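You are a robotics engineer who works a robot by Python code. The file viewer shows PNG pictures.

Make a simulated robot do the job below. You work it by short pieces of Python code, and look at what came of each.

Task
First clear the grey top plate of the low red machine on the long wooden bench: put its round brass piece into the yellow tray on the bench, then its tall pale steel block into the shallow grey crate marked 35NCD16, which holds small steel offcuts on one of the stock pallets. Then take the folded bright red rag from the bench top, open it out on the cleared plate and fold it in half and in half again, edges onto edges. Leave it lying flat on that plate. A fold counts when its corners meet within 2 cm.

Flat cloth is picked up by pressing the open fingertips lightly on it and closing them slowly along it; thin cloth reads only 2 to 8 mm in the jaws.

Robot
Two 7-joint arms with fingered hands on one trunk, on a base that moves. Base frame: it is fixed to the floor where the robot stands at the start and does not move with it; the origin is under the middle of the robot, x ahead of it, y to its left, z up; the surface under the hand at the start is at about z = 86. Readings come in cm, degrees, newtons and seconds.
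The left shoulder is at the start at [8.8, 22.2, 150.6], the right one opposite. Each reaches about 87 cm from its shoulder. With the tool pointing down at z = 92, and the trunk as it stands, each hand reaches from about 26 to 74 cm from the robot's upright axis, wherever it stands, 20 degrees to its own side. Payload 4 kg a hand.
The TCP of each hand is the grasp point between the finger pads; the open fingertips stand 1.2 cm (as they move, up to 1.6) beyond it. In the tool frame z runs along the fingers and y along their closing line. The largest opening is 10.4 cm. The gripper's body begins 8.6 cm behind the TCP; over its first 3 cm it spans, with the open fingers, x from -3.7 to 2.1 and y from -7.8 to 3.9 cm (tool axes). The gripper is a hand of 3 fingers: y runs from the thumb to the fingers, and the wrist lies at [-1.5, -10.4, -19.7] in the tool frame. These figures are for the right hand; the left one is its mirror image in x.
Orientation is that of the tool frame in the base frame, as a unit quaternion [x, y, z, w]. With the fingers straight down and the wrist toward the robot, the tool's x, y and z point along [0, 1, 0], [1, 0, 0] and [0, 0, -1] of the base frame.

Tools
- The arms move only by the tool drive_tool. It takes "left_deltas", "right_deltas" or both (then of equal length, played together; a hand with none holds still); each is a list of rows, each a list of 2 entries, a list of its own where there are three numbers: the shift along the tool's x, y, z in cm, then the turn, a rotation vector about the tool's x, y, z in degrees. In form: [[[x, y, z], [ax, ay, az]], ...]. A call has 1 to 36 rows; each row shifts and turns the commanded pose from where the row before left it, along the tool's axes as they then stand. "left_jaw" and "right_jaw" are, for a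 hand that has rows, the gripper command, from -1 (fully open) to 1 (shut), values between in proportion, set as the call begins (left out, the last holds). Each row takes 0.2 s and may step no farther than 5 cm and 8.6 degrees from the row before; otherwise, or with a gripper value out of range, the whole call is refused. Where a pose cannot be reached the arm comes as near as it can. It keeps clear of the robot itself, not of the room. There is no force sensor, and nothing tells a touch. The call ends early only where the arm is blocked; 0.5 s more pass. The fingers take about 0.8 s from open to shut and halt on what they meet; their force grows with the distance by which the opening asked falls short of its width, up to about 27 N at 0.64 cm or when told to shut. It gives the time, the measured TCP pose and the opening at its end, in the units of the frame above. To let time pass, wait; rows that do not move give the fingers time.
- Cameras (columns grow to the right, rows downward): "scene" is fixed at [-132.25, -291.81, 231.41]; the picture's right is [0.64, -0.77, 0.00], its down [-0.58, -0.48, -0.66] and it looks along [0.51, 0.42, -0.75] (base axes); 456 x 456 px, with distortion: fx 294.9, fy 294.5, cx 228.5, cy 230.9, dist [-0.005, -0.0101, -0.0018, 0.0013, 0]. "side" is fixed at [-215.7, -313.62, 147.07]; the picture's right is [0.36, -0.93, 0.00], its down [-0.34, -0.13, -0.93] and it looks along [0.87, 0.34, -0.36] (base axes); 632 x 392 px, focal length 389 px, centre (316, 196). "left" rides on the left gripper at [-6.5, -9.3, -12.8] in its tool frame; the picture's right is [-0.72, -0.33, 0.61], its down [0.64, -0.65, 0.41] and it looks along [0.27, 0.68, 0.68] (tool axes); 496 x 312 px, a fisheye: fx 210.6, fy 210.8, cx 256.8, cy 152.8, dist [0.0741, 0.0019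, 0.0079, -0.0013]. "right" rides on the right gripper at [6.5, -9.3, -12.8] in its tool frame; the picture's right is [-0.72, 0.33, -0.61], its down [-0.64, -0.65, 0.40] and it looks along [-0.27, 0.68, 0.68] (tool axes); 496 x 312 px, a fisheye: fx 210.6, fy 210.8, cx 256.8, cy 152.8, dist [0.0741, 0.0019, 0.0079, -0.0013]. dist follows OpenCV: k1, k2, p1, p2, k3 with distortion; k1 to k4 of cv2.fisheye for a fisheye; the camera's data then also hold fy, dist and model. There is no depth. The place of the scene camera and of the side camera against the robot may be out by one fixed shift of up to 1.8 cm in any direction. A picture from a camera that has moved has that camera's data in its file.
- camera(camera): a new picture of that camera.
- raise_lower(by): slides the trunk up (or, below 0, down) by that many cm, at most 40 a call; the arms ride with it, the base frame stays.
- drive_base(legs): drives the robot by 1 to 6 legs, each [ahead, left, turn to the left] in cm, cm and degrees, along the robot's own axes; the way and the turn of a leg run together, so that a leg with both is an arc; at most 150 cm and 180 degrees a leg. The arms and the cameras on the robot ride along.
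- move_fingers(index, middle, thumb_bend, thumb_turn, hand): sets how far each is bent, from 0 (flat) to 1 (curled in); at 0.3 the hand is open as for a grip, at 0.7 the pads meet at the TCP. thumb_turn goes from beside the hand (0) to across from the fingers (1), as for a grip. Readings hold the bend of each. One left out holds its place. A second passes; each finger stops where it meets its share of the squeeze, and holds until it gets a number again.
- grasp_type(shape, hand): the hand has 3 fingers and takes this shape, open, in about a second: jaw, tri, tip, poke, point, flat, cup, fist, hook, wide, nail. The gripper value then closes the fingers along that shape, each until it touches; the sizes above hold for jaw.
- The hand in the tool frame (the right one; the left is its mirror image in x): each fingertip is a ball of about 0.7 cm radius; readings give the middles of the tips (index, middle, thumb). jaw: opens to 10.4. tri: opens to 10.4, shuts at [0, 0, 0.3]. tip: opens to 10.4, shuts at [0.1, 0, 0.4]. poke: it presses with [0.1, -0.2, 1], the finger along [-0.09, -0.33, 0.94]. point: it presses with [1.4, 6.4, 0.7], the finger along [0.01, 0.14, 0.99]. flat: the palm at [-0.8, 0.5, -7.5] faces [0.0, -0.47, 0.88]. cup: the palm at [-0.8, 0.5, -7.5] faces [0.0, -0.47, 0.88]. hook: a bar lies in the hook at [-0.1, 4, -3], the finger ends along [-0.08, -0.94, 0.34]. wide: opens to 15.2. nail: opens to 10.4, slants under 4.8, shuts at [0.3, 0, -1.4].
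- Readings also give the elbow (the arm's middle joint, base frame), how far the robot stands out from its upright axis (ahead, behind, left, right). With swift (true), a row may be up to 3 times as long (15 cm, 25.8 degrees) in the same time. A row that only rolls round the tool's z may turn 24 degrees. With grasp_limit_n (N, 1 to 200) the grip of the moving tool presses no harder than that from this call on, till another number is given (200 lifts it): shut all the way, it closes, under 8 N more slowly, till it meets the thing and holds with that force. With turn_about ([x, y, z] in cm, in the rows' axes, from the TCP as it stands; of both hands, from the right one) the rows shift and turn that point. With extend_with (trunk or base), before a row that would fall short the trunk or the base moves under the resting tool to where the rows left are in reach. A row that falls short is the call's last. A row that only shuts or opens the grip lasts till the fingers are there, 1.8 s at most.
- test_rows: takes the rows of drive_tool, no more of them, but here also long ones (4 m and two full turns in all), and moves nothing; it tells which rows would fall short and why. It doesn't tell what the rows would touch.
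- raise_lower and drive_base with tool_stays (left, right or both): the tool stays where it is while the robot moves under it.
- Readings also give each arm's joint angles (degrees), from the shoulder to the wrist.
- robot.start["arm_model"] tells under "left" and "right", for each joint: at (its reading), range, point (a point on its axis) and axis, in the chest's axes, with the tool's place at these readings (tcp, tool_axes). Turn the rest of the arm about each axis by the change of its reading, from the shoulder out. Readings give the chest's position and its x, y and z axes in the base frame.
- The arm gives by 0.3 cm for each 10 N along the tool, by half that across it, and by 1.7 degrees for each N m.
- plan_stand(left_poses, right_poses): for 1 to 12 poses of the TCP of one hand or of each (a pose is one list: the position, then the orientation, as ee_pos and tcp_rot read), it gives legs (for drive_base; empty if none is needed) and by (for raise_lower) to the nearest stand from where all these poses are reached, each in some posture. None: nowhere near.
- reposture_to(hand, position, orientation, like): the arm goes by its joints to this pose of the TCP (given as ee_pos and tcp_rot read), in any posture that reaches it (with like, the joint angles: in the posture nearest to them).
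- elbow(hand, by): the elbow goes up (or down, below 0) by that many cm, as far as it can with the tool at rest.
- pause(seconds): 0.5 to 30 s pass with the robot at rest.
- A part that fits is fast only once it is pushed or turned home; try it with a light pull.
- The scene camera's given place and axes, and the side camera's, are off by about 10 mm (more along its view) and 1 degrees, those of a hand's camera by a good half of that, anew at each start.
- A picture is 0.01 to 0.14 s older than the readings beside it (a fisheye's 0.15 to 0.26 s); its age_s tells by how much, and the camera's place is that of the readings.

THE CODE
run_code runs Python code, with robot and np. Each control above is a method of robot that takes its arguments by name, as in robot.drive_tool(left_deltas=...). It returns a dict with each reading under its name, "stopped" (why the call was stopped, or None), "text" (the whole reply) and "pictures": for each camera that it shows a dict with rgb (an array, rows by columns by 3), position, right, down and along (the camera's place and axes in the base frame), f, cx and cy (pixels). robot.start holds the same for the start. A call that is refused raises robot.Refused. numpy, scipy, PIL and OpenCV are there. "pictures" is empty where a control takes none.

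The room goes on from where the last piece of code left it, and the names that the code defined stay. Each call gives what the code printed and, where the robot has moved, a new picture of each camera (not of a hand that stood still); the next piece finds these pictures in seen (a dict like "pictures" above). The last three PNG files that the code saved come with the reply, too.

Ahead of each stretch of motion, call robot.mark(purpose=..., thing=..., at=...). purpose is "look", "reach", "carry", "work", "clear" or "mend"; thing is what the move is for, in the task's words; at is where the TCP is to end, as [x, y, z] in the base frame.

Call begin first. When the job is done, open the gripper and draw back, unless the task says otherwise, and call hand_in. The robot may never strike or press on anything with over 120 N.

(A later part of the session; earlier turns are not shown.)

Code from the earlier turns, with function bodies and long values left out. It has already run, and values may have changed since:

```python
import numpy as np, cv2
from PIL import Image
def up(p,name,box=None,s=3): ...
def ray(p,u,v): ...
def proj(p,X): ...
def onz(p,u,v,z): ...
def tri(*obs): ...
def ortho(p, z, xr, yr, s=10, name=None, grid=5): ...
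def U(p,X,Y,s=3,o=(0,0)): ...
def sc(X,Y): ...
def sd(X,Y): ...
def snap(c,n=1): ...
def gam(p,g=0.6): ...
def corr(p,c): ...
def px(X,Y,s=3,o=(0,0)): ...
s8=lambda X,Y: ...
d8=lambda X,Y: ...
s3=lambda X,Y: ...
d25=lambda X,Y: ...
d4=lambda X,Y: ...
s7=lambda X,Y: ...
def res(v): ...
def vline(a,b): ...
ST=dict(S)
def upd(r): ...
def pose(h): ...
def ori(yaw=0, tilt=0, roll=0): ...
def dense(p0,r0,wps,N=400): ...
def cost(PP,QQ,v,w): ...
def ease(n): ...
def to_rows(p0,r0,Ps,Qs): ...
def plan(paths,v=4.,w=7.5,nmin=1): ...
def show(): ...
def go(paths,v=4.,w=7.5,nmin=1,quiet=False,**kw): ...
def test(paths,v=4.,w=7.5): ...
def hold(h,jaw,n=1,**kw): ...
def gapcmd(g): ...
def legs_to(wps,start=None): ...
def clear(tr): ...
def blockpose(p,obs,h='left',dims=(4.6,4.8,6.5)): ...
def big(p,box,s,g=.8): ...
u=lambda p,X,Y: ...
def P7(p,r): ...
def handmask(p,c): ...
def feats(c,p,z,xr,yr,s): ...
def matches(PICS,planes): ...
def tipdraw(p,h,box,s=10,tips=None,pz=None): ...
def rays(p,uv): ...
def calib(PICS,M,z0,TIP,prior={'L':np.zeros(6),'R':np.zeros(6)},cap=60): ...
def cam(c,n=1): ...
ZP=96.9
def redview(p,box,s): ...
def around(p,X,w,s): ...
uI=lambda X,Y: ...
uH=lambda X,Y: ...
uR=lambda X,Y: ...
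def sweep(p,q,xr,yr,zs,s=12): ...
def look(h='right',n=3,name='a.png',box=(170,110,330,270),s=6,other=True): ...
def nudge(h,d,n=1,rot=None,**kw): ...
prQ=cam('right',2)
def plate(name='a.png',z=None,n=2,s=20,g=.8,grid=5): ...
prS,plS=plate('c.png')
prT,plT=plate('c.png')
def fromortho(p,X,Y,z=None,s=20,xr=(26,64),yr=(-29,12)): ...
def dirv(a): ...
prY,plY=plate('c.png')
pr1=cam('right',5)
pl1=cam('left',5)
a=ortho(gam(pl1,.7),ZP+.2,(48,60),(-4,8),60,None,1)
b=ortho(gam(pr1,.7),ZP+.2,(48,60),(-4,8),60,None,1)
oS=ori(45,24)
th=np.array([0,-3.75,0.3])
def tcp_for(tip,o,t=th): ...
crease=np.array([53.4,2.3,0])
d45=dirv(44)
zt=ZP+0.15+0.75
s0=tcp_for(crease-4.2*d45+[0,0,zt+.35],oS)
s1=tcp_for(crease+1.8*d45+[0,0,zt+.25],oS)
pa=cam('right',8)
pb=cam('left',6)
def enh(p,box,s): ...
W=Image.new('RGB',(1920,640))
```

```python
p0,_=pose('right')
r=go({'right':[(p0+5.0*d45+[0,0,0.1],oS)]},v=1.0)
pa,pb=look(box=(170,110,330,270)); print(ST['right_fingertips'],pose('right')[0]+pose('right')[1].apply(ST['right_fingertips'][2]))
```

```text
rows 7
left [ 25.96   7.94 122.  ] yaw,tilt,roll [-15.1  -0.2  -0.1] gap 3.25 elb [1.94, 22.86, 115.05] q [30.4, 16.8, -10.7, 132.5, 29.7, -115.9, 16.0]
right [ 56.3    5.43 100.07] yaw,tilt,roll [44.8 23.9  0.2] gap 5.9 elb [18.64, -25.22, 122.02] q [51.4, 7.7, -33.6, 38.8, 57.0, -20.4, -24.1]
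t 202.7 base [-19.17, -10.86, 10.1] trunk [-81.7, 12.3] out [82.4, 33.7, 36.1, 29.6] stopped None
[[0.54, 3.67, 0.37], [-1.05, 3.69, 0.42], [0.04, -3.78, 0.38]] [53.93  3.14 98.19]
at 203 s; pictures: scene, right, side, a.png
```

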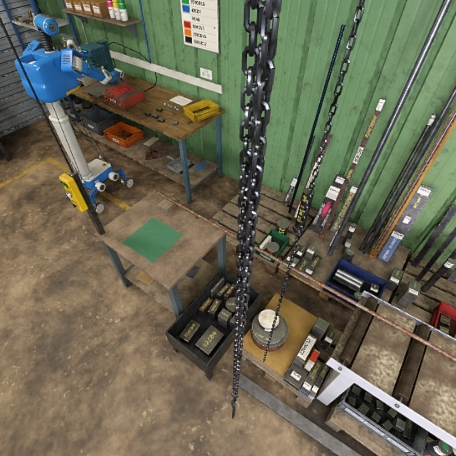

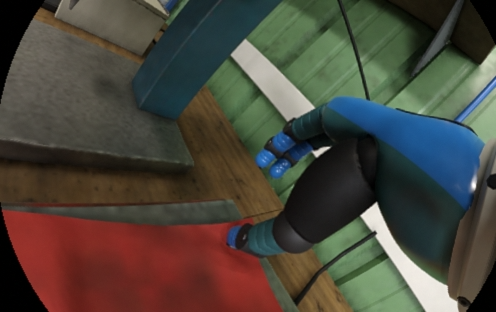

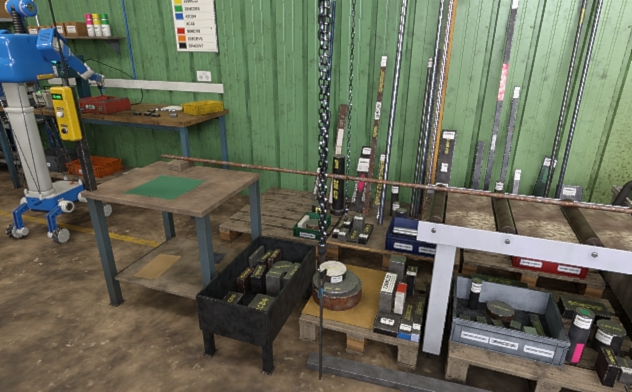

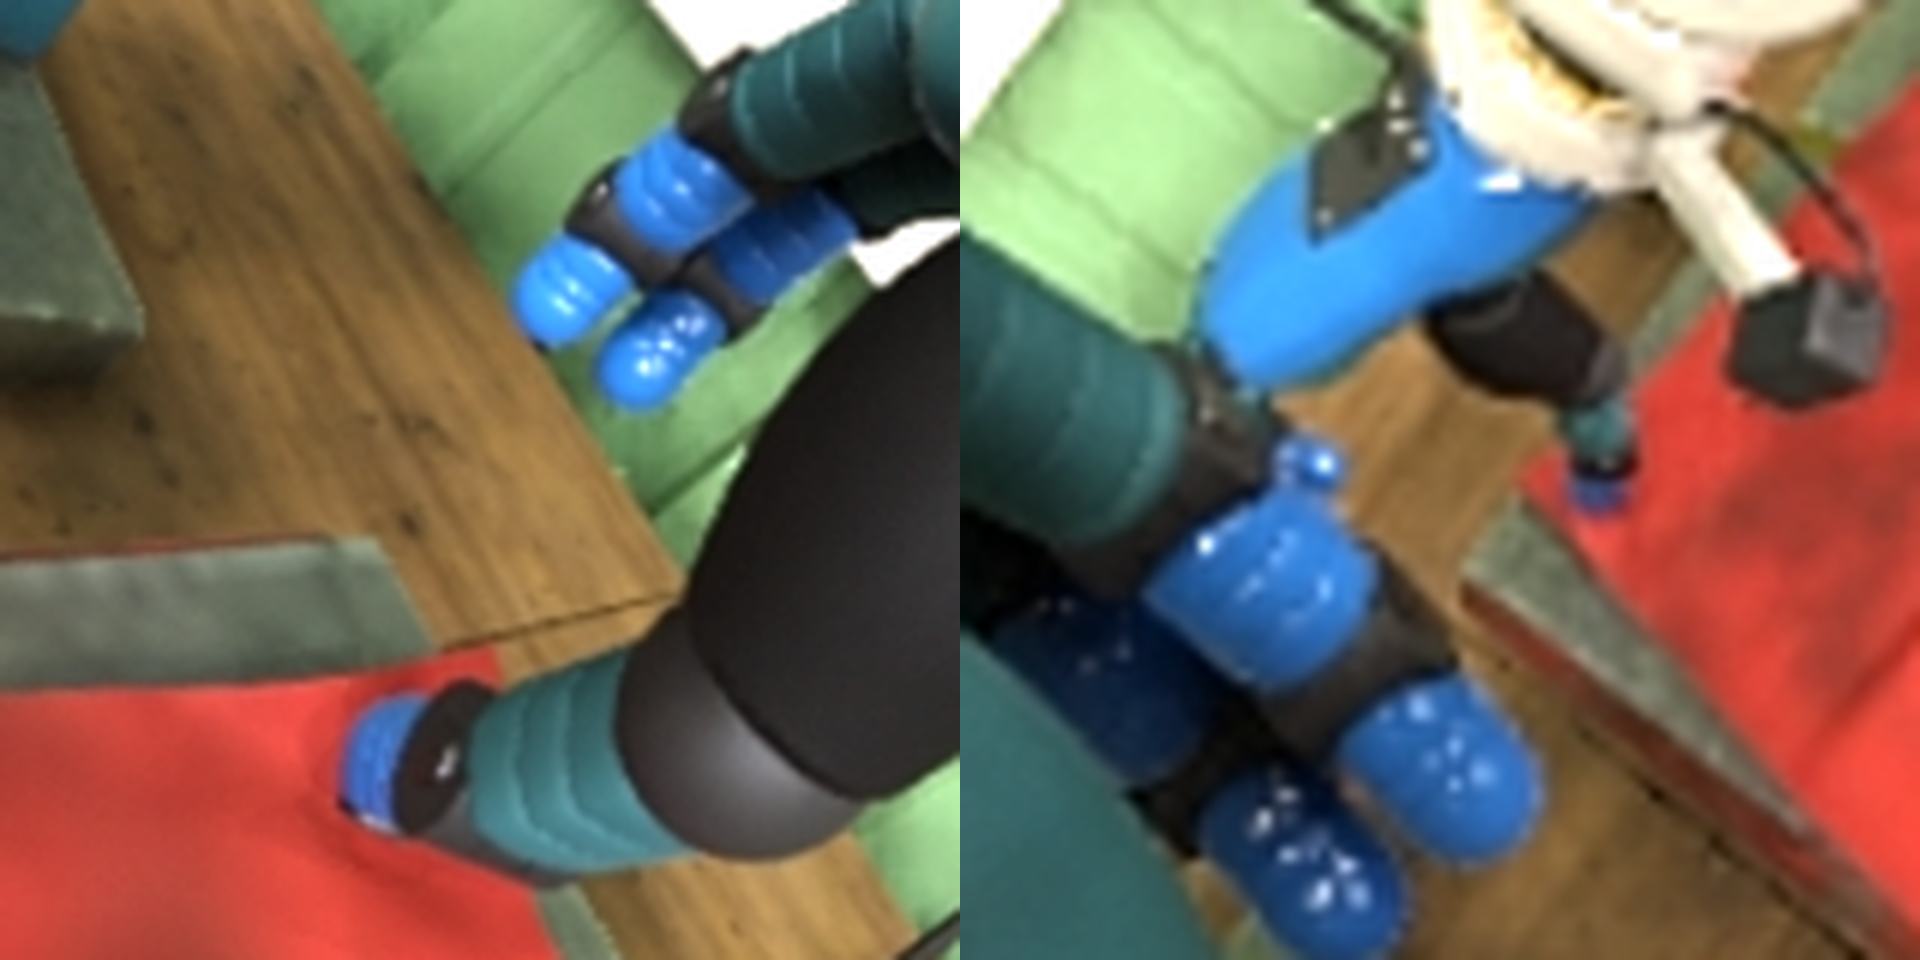

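```python
robot.mark(purpose='reach',thing='folded bright red rag',at=[34,-14.5,98])
p0,_=pose('right')
r=go({'right':[(p0+[-0.8,-0.8,3.5],ori(45,20)),([48,-7,109],ori(45,8)),([40,-15,111],ori(42,0))]},v=3.5,right_jaw=gapcmd(2.0))
pr1,pl1=plate('c.png',n=4,z=ZP+.15); up(pr1,'a.png',s=2.5)
print('screw near low',tri(u(prY,1014,214),u(prQ,473,112)),'near top',tri(u(prY,1190,106),u(prQ,533,30)))
up(prQ,'b.png',(150,0,290,90),s=8)
```

```text
rows 10
left [ 26.02   7.71 122.12] yaw,tilt,roll [-15.1  -0.3  -0. ] gap 3.25 elb [1.94, 22.86, 115.05] q [30.4, 16.8, -10.7, 132.3, 29.7, -115.8, 15.9]
right [ 39.77 -15.01 110.8 ] yaw,tilt,roll [41.8  0.1  0.2] gap 2.05 elb [13.17, -46.4, 120.52] q [30.3, 41.0, -26.2, 109.4, 46.1, -75.2, 12.3]
t 205.4 base [-19.17, -10.86, 10.1] trunk [-81.7, 12.3] out [63.0, 33.7, 36.0, 48.9] stopped None
screw near low (array([ 40.84,  21.07, 117.06]), [0.22, 0.22]) near top (array([ 40.51,  19.88, 127.7 ]), [0.11, 0.11])
at 205 s; pictures: scene, right, side, c.png, a.png, b.png
```

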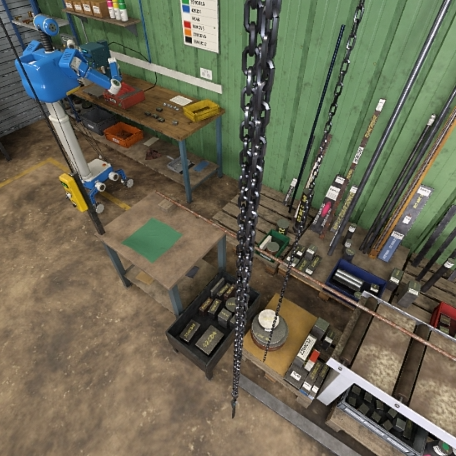

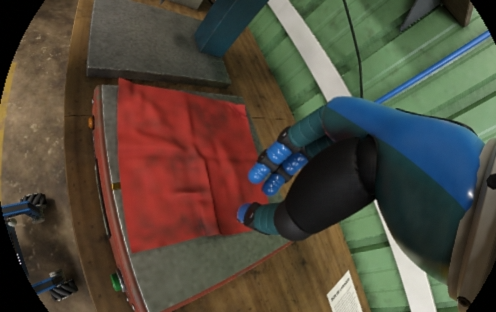

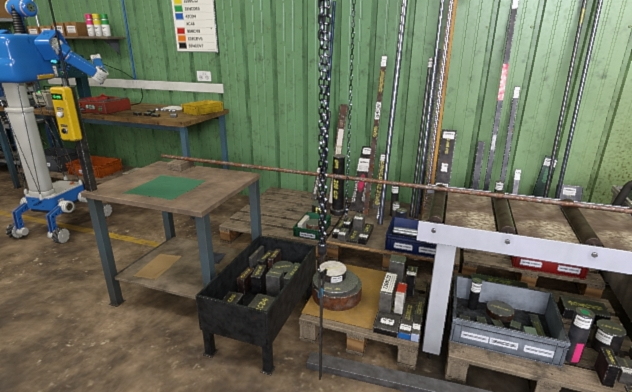

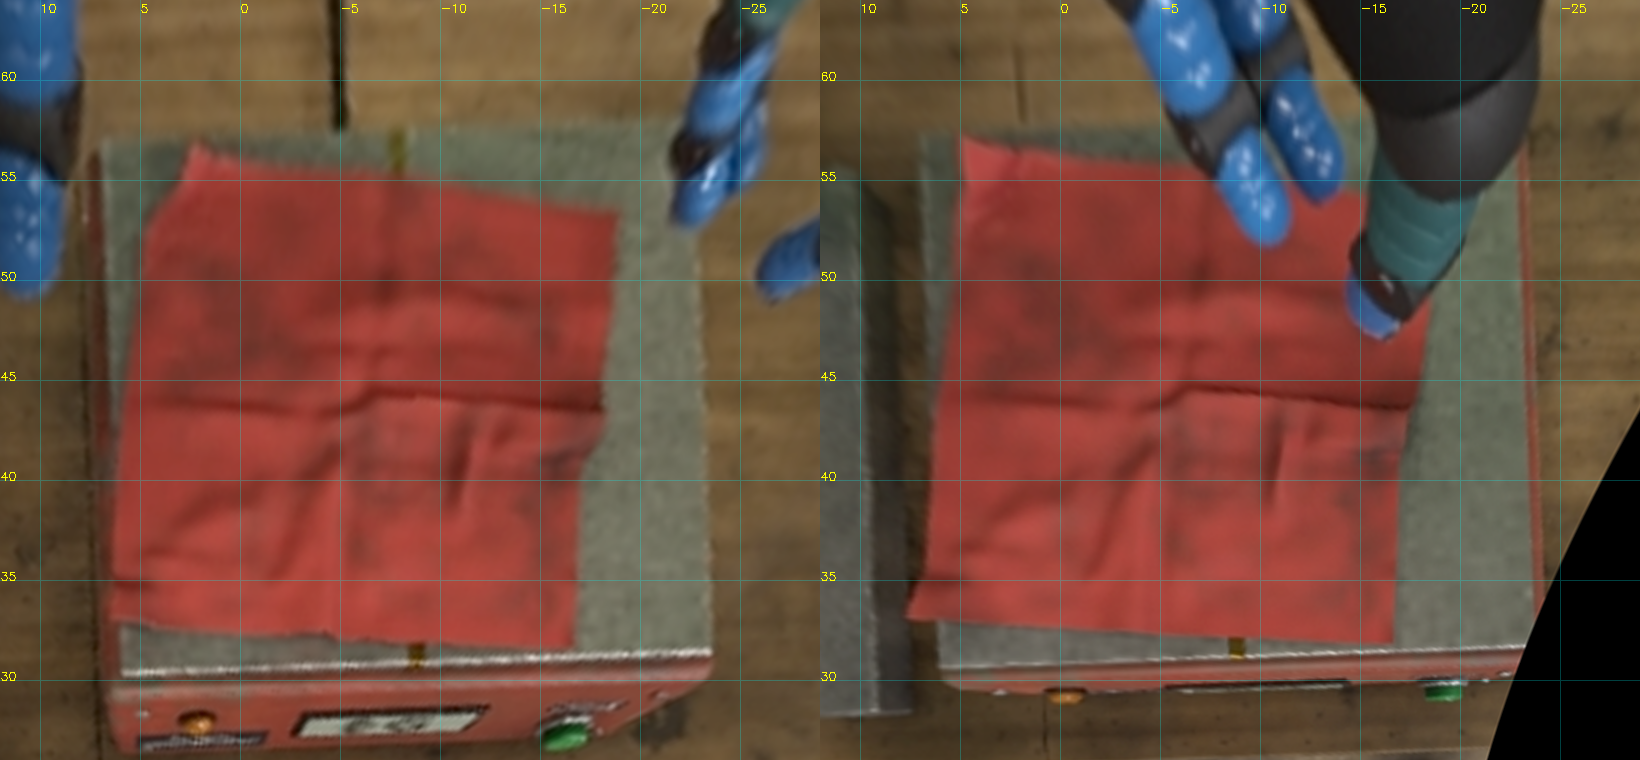

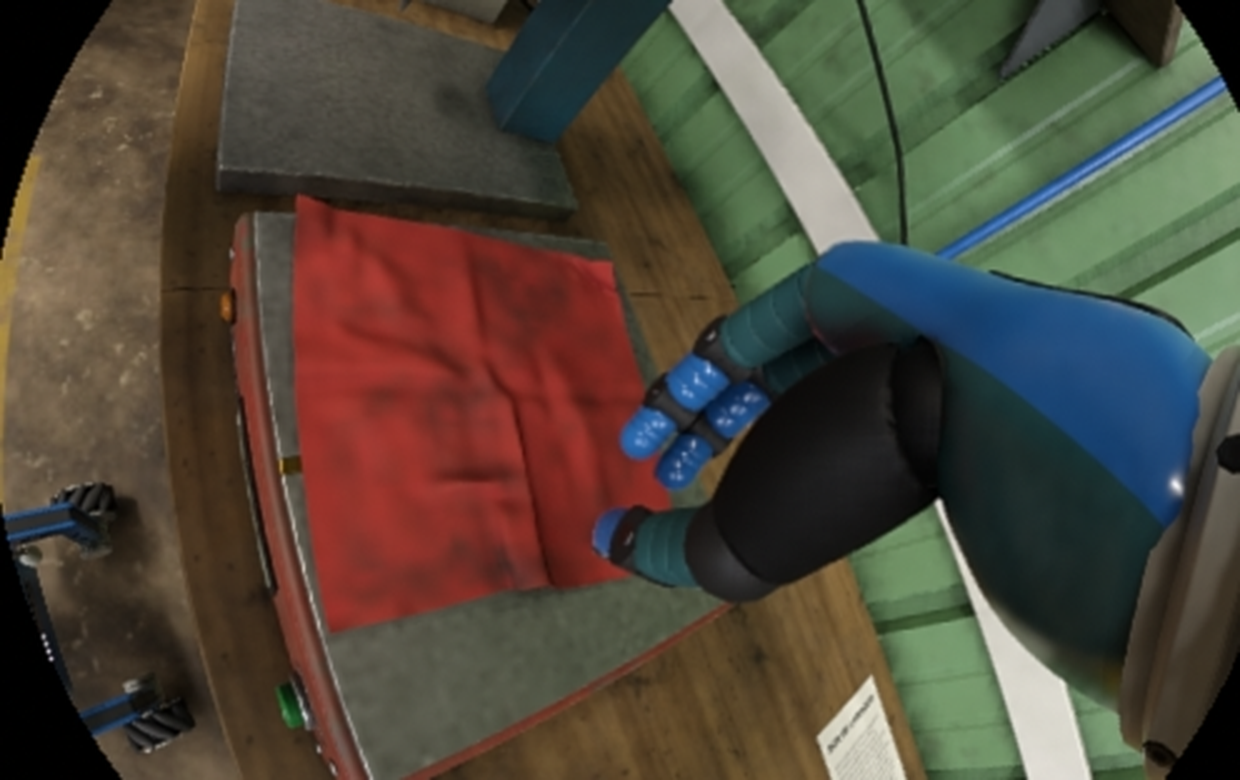

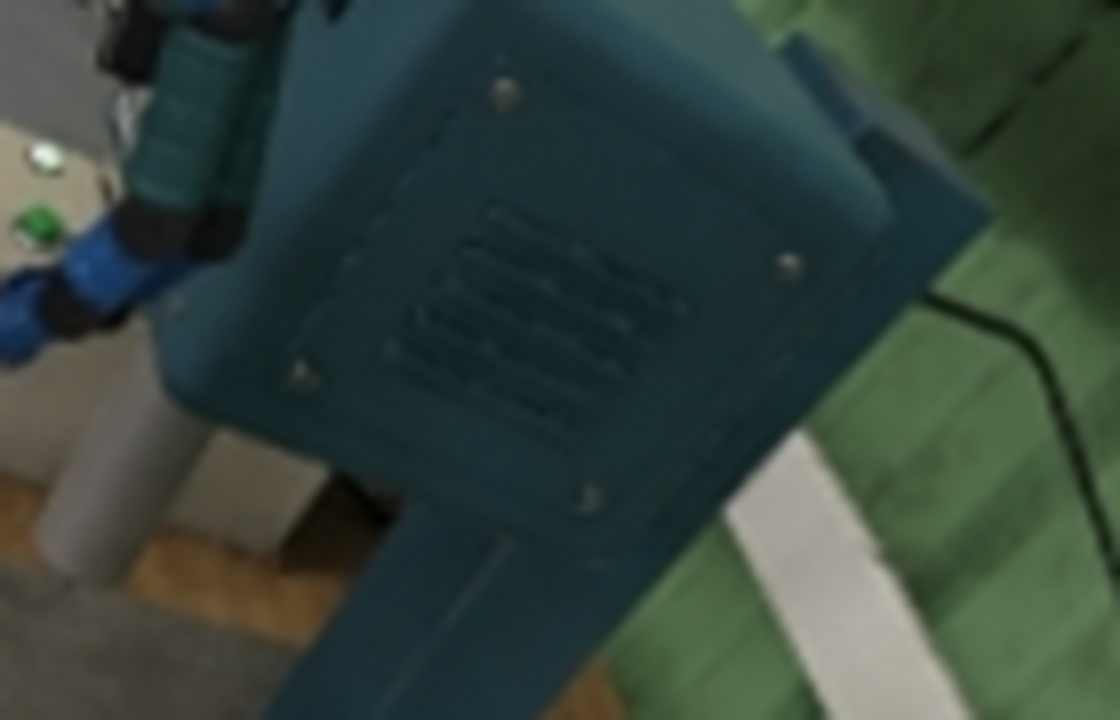

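```python
robot.mark(purpose='mend',thing='folded bright red rag (curled corner)',at=[53.9,2.5,97.8])
d41=dirv(41); cr=np.array([53.9,2.4,0])+dirv(131)*0.2; oA=ori(41)
path={'right':[(cr-6.0*d41+[0,0,103],oA),(cr-4.3*d41+[0,0,99.0],oA),(cr-2*d41+[0,0,98.6],oA),(cr+[0,0,98.5],oA)]}
t=test(path,3)
r=go({'right':path['right'][:2]},v=3.5,quiet=True)
pa0=cam('right',2)
r=go({'right':path['right'][2:]},v=1.2)
pa,pb=look(); ortho(gam(pa,.8),ZP+.15,(46,60),(-6,8),50,'b.png',1); redview(pa0,(170,110,330,270),5).save('c.png')
```

```text
every row is in reach
right fingertips at the last pose, as now bent (base frame): [[54.8, 4.0, 98.2], [55.9, 2.7, 98.2], [52.5, 1.2, 98.3]]
rows 5
left [ 26.09   7.91 122.02] yaw,tilt,roll [-15.1  -0.2  -0.1] gap 3.25 elb [1.94, 22.86, 115.05] q [30.4, 16.8, -10.7, 132.5, 29.7, -115.9, 16.0]
right [53.86  2.56 98.53] yaw,tilt,roll [41.1  0.2 -0.2] gap 2.05 elb [20.36, -22.74, 125.75] q [59.6, 5.8, -35.3, 31.8, 43.7, -43.7, -6.3]
t 209.6 base [-19.17, -10.86, 10.1] trunk [-81.7, 12.3] out [80.0, 33.7, 36.1, 30.0] stopped None
at 210 s; pictures: scene, right, side, a.png, b.png, c.png
```

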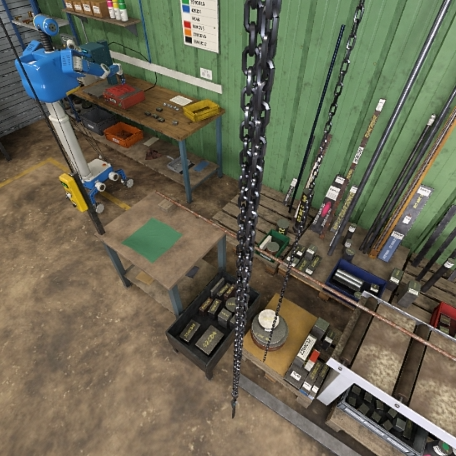

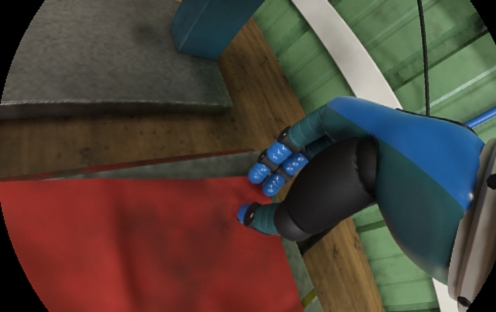

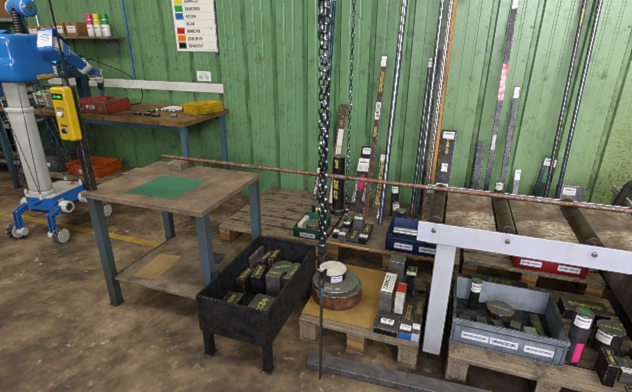

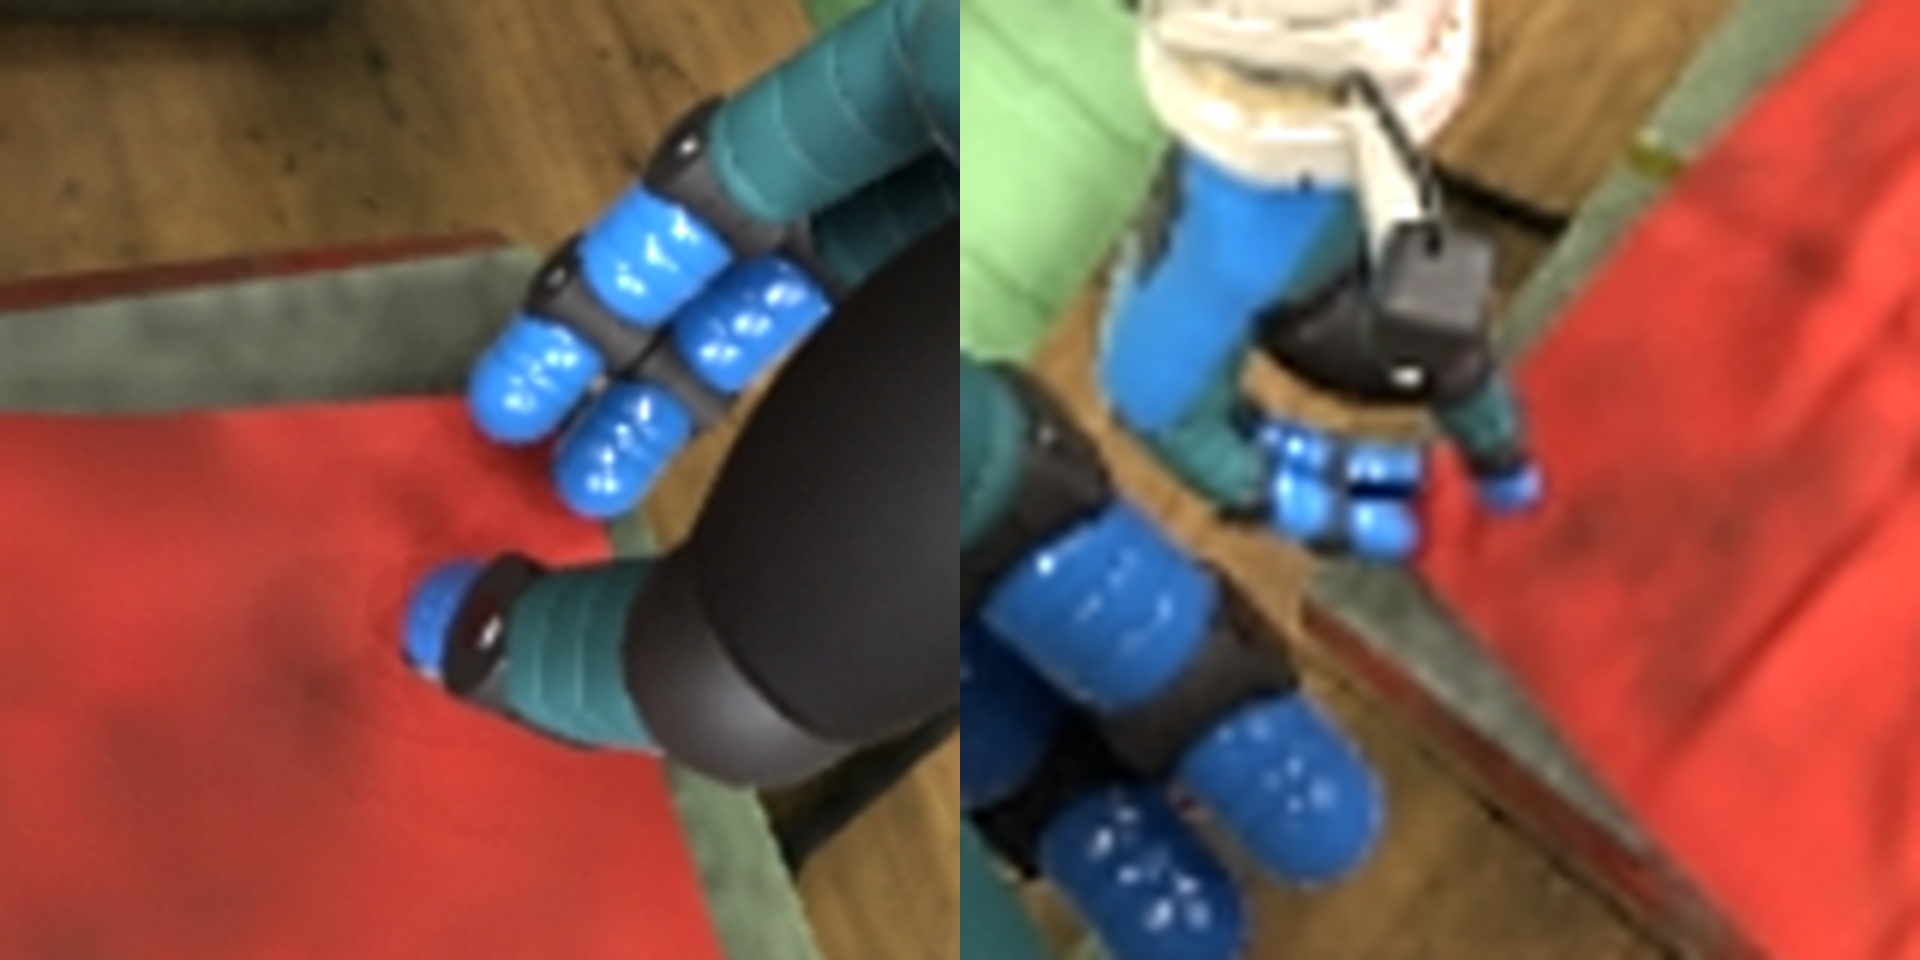

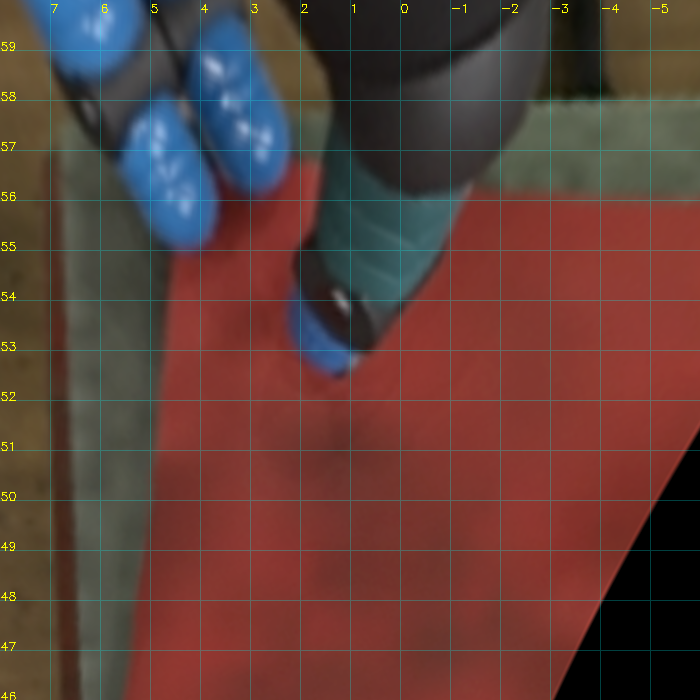

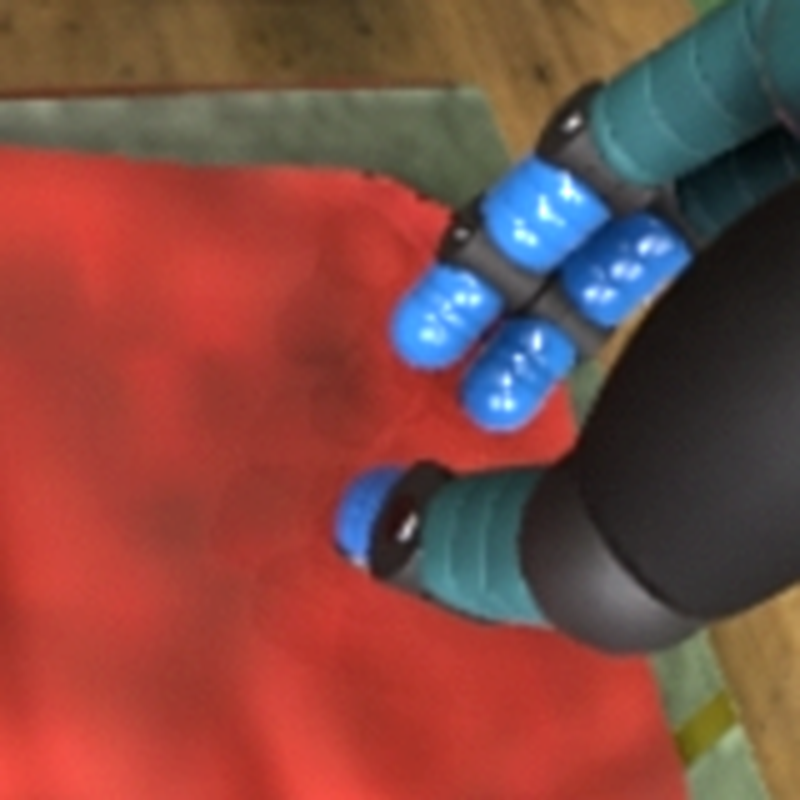

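```python
p0,_=pose('right')
r=go({'right':[([p0[0]-.1,p0[1]-.1,97.75],oA)]},v=0.5)
r=hold('right',1,5,grasp_limit_n=5); show()
pa,pb=look(); print(ST['right_fingertips'])
```

```text
rows 2
left [ 25.86   7.89 122.06] yaw,tilt,roll [-15.1  -0.2  -0.1] gap 3.25 elb [1.94, 22.86, 115.05] q [30.4, 16.8, -10.7, 132.5, 29.7, -115.8, 16.0]
right [53.67  2.45 97.94] yaw,tilt,roll [41.   0.5 -0.2] gap 2.1 elb [20.63, -22.49, 125.45] q [59.5, 5.3, -35.1, 30.6, 43.9, -42.6, -7.0]
t 210.3 base [-19.16, -10.86, 10.1] trunk [-81.7, 12.3] out [79.9, 33.7, 36.1, 30.0] stopped None
left [ 25.86   7.9  122.05] yaw,tilt,roll [-15.1  -0.2  -0.1] gap 3.25 elb [1.94, 22.86, 115.05] q [30.4, 16.8, -10.7, 132.4, 29.7, -115.8, 15.9]
right [53.75  2.58 98.07] yaw,tilt,roll [41.   0.5 -0.2] gap 0.01 elb [20.25, -22.45, 125.66] q [59.6, 5.3, -35.1, 30.5, 44.0, -42.7, -7.1]
t 211.9 base [-19.17, -10.86, 10.1] trunk [-81.7, 12.3] out [78.8, 33.7, 36.1, 30.0] stopped None
[[0.63, 0.19, 0.43], [-1.12, 0.08, 0.42], [0.01, -0.84, 0.41]]
at 212 s; pictures: scene, right, side, a.png
```

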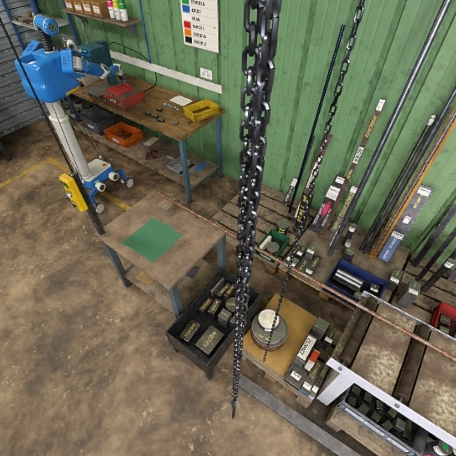

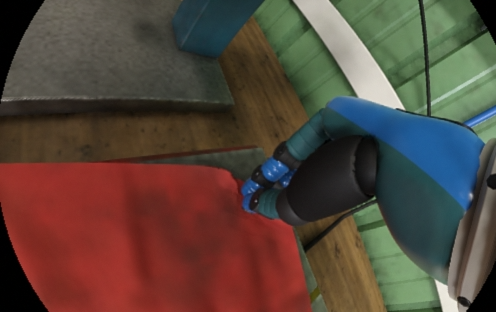

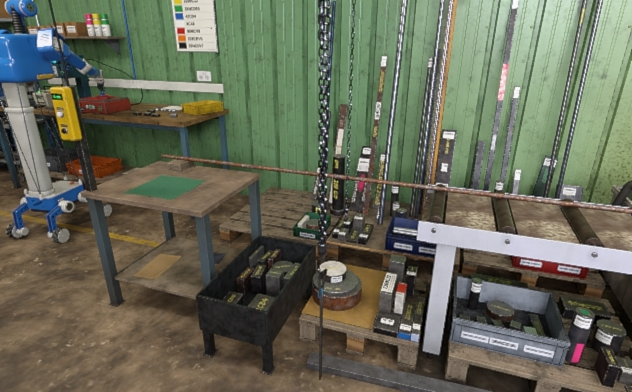

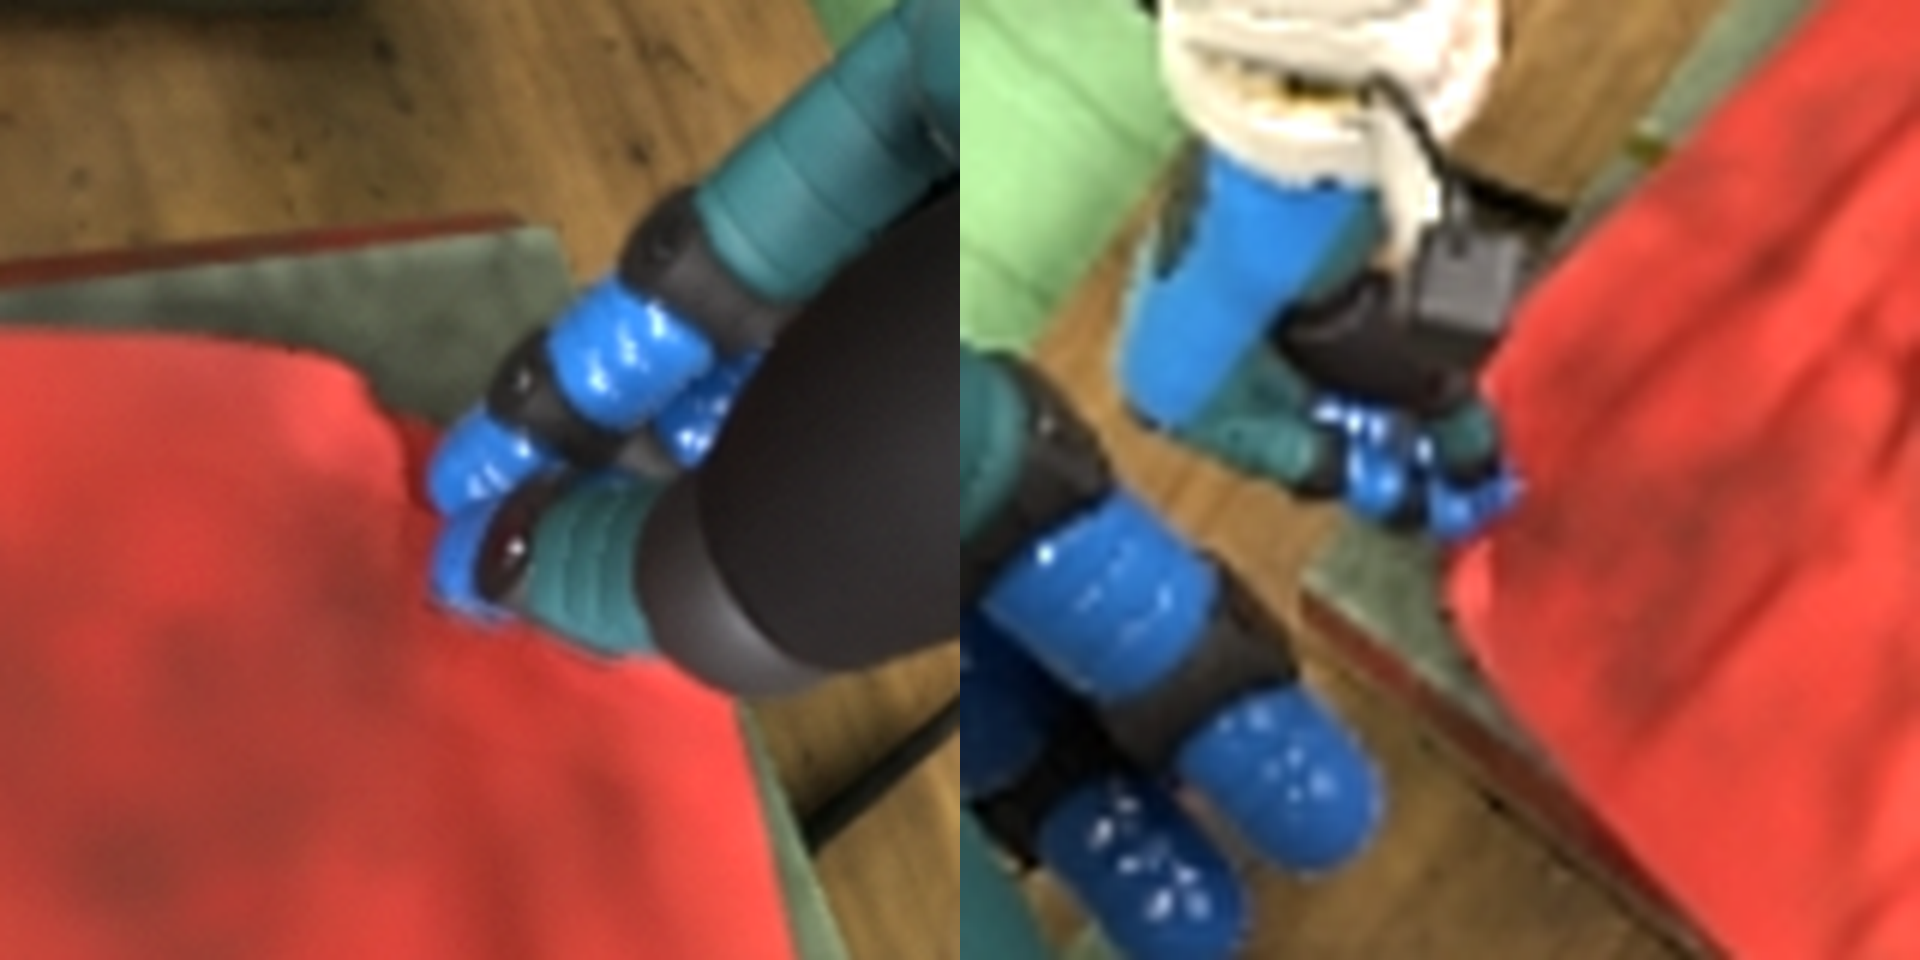

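```python
show()
```

```text
left [ 25.86   7.9  122.05] yaw,tilt,roll [-15.1  -0.2  -0.1] gap 3.25 elb [1.94, 22.86, 115.05] q [30.4, 16.8, -10.7, 132.4, 29.7, -115.8, 15.9]
right [53.75  2.58 98.07] yaw,tilt,roll [41.   0.5 -0.2] gap 0.01 elb [20.25, -22.45, 125.66] q [59.6, 5.3, -35.1, 30.5, 44.0, -42.7, -7.1]
t 211.9 base [-19.17, -10.86, 10.1] trunk [-81.7, 12.3] out [78.8, 33.7, 36.1, 30.0] stopped None
at 212 s; pictures: none, as the robot has not moved
```

```python
robot.mark(purpose="work",thing="red rag",at=[53.75,2.58,98.0])
r=upd(robot.pause(seconds=9))
p,q=look('right')
pr,pl=plate('b.png')
show()
```

```text
left [ 25.88   7.9  122.05] yaw,tilt,roll [-15.1  -0.2  -0.1] gap 3.25 elb [1.94, 22.86, 115.05] q [30.4, 16.8, -10.7, 132.4, 29.7, -115.8, 15.9]
right [53.79  2.47 98.03] yaw,tilt,roll [41.1  0.4 -0.1] gap 0.01 elb [20.25, -22.45, 125.66] q [59.6, 5.3, -35.1, 30.5, 44.0, -42.7, -7.1]
t 221.2 base [-19.17, -10.86, 10.1] trunk [-81.7, 12.3] out [78.8, 33.7, 36.1, 30.0] stopped None
at 221 s; pictures: scene, side, a.png, b.png
```

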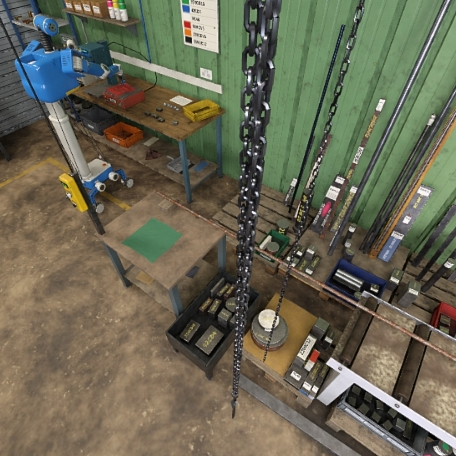

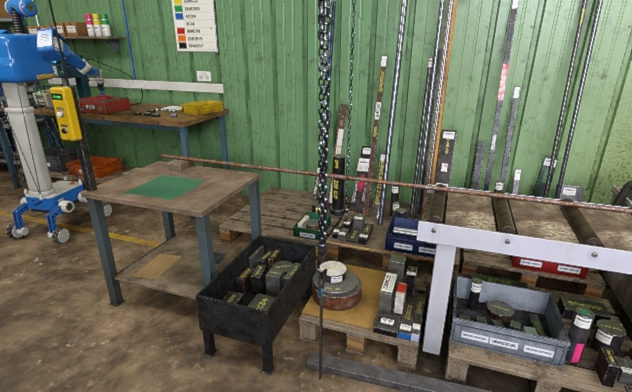

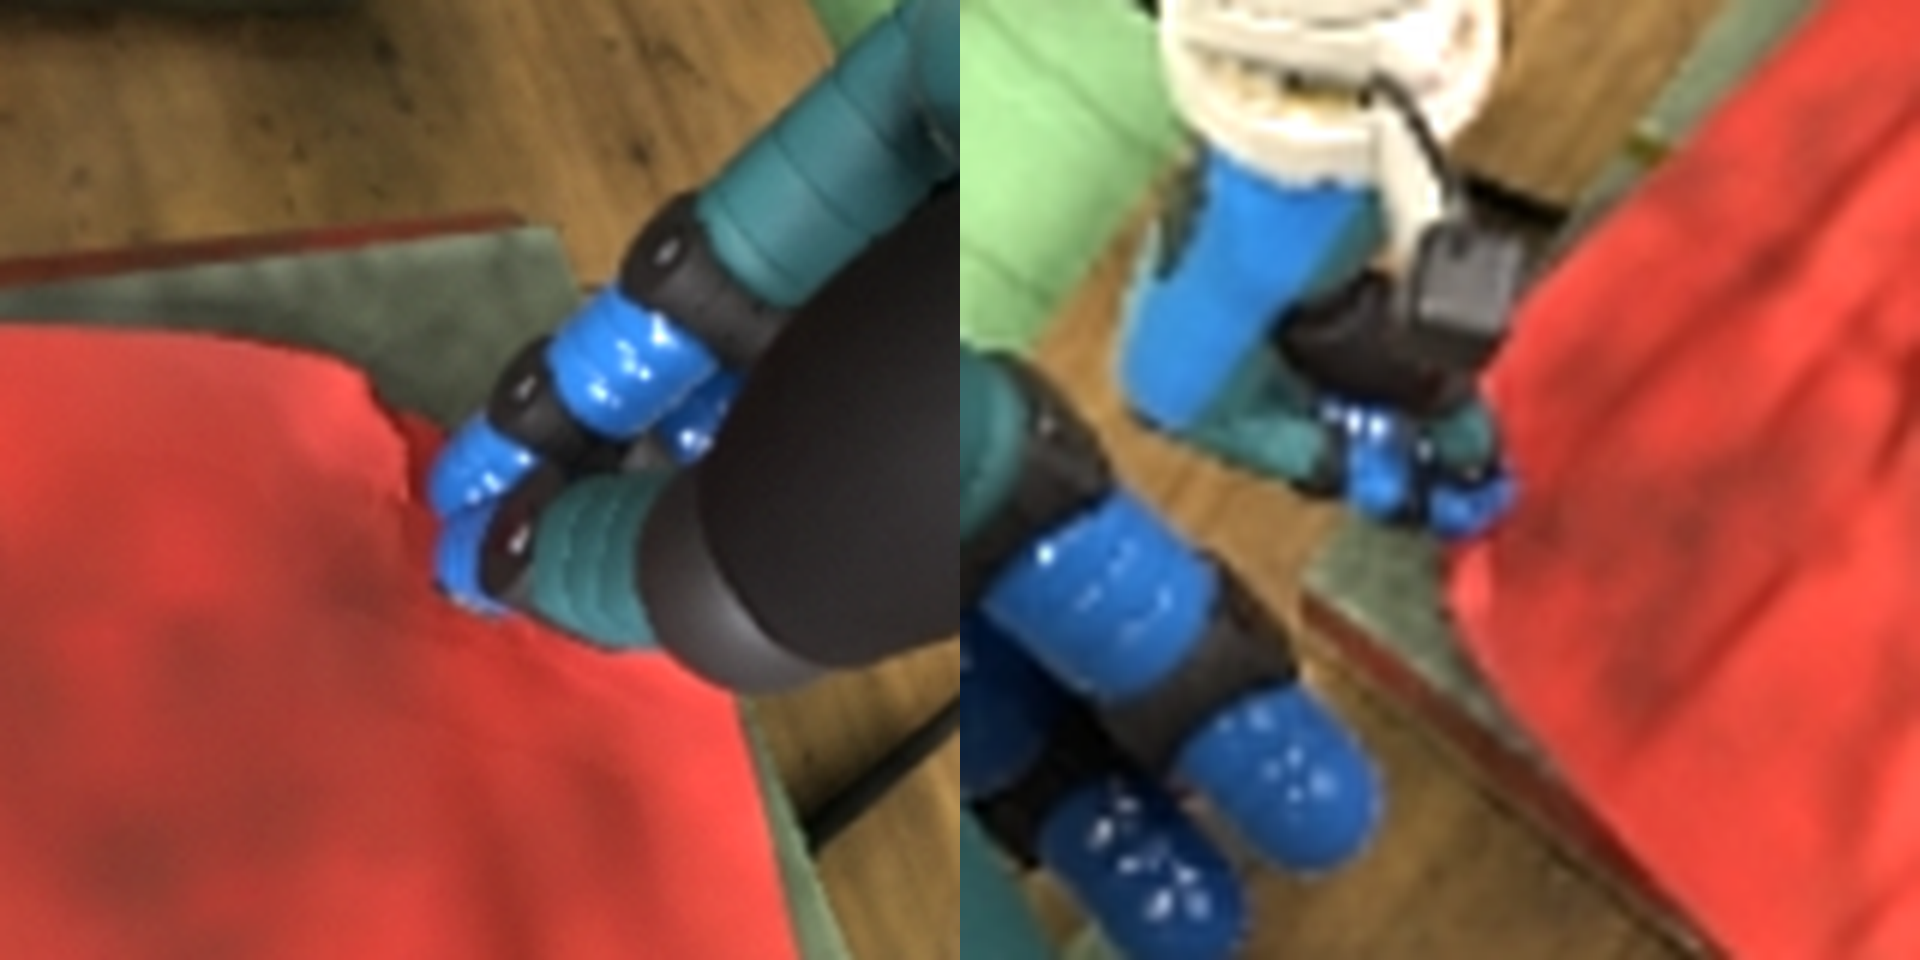

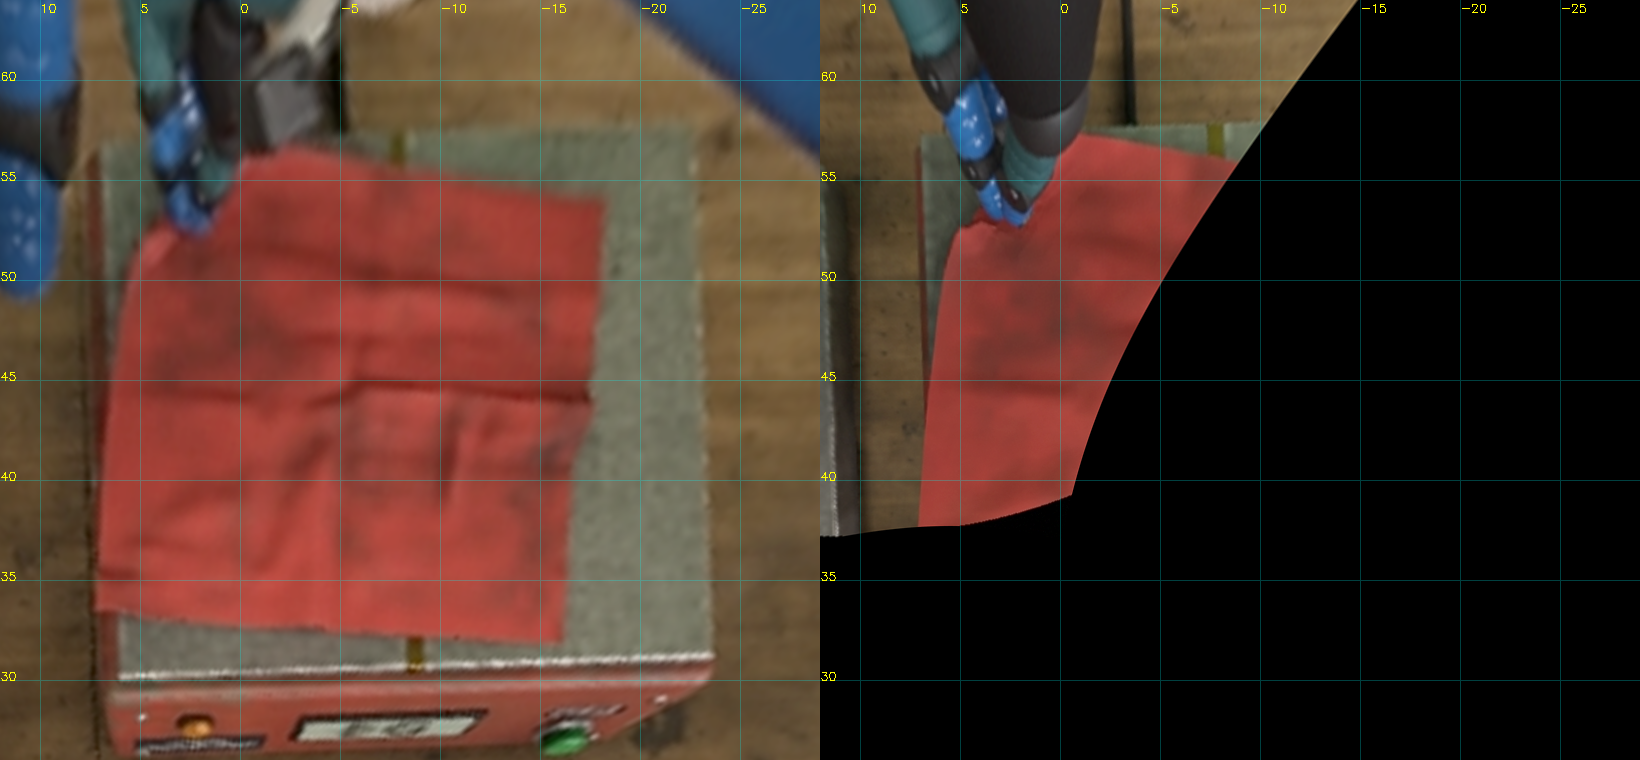

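```python
robot.mark(purpose="clear",thing="red rag",at=[52,0,103])
hold('right',gapcmd(2.2),3)
go({'right':[((53.75,2.55,100.0),ori(41)),((52,0,103),ori(35))]},v=2.0)
p,q=look('right',box=(150,110,350,300),s=5)
pr,pl=plate('b.png')
```

```text
rows 5
left [ 25.99   7.88 122.2 ] yaw,tilt,roll [-15.1  -0.3  -0. ] gap 3.25 elb [1.94, 22.86, 115.05] q [30.4, 16.8, -10.7, 132.4, 29.7, -115.9, 16.0]
right [ 51.78  -0.23 102.79] yaw,tilt,roll [35.1 -0.3 -0. ] gap 2.19 elb [19.79, -29.07, 123.04] q [51.6, 14.8, -36.1, 59.0, 34.2, -57.7, 12.0]
t 224.6 base [-19.17, -10.86, 10.1] trunk [-81.7, 12.3] out [77.6, 33.7, 36.1, 32.7] stopped None
at 225 s; pictures: scene, right, side, a.png, b.png
```

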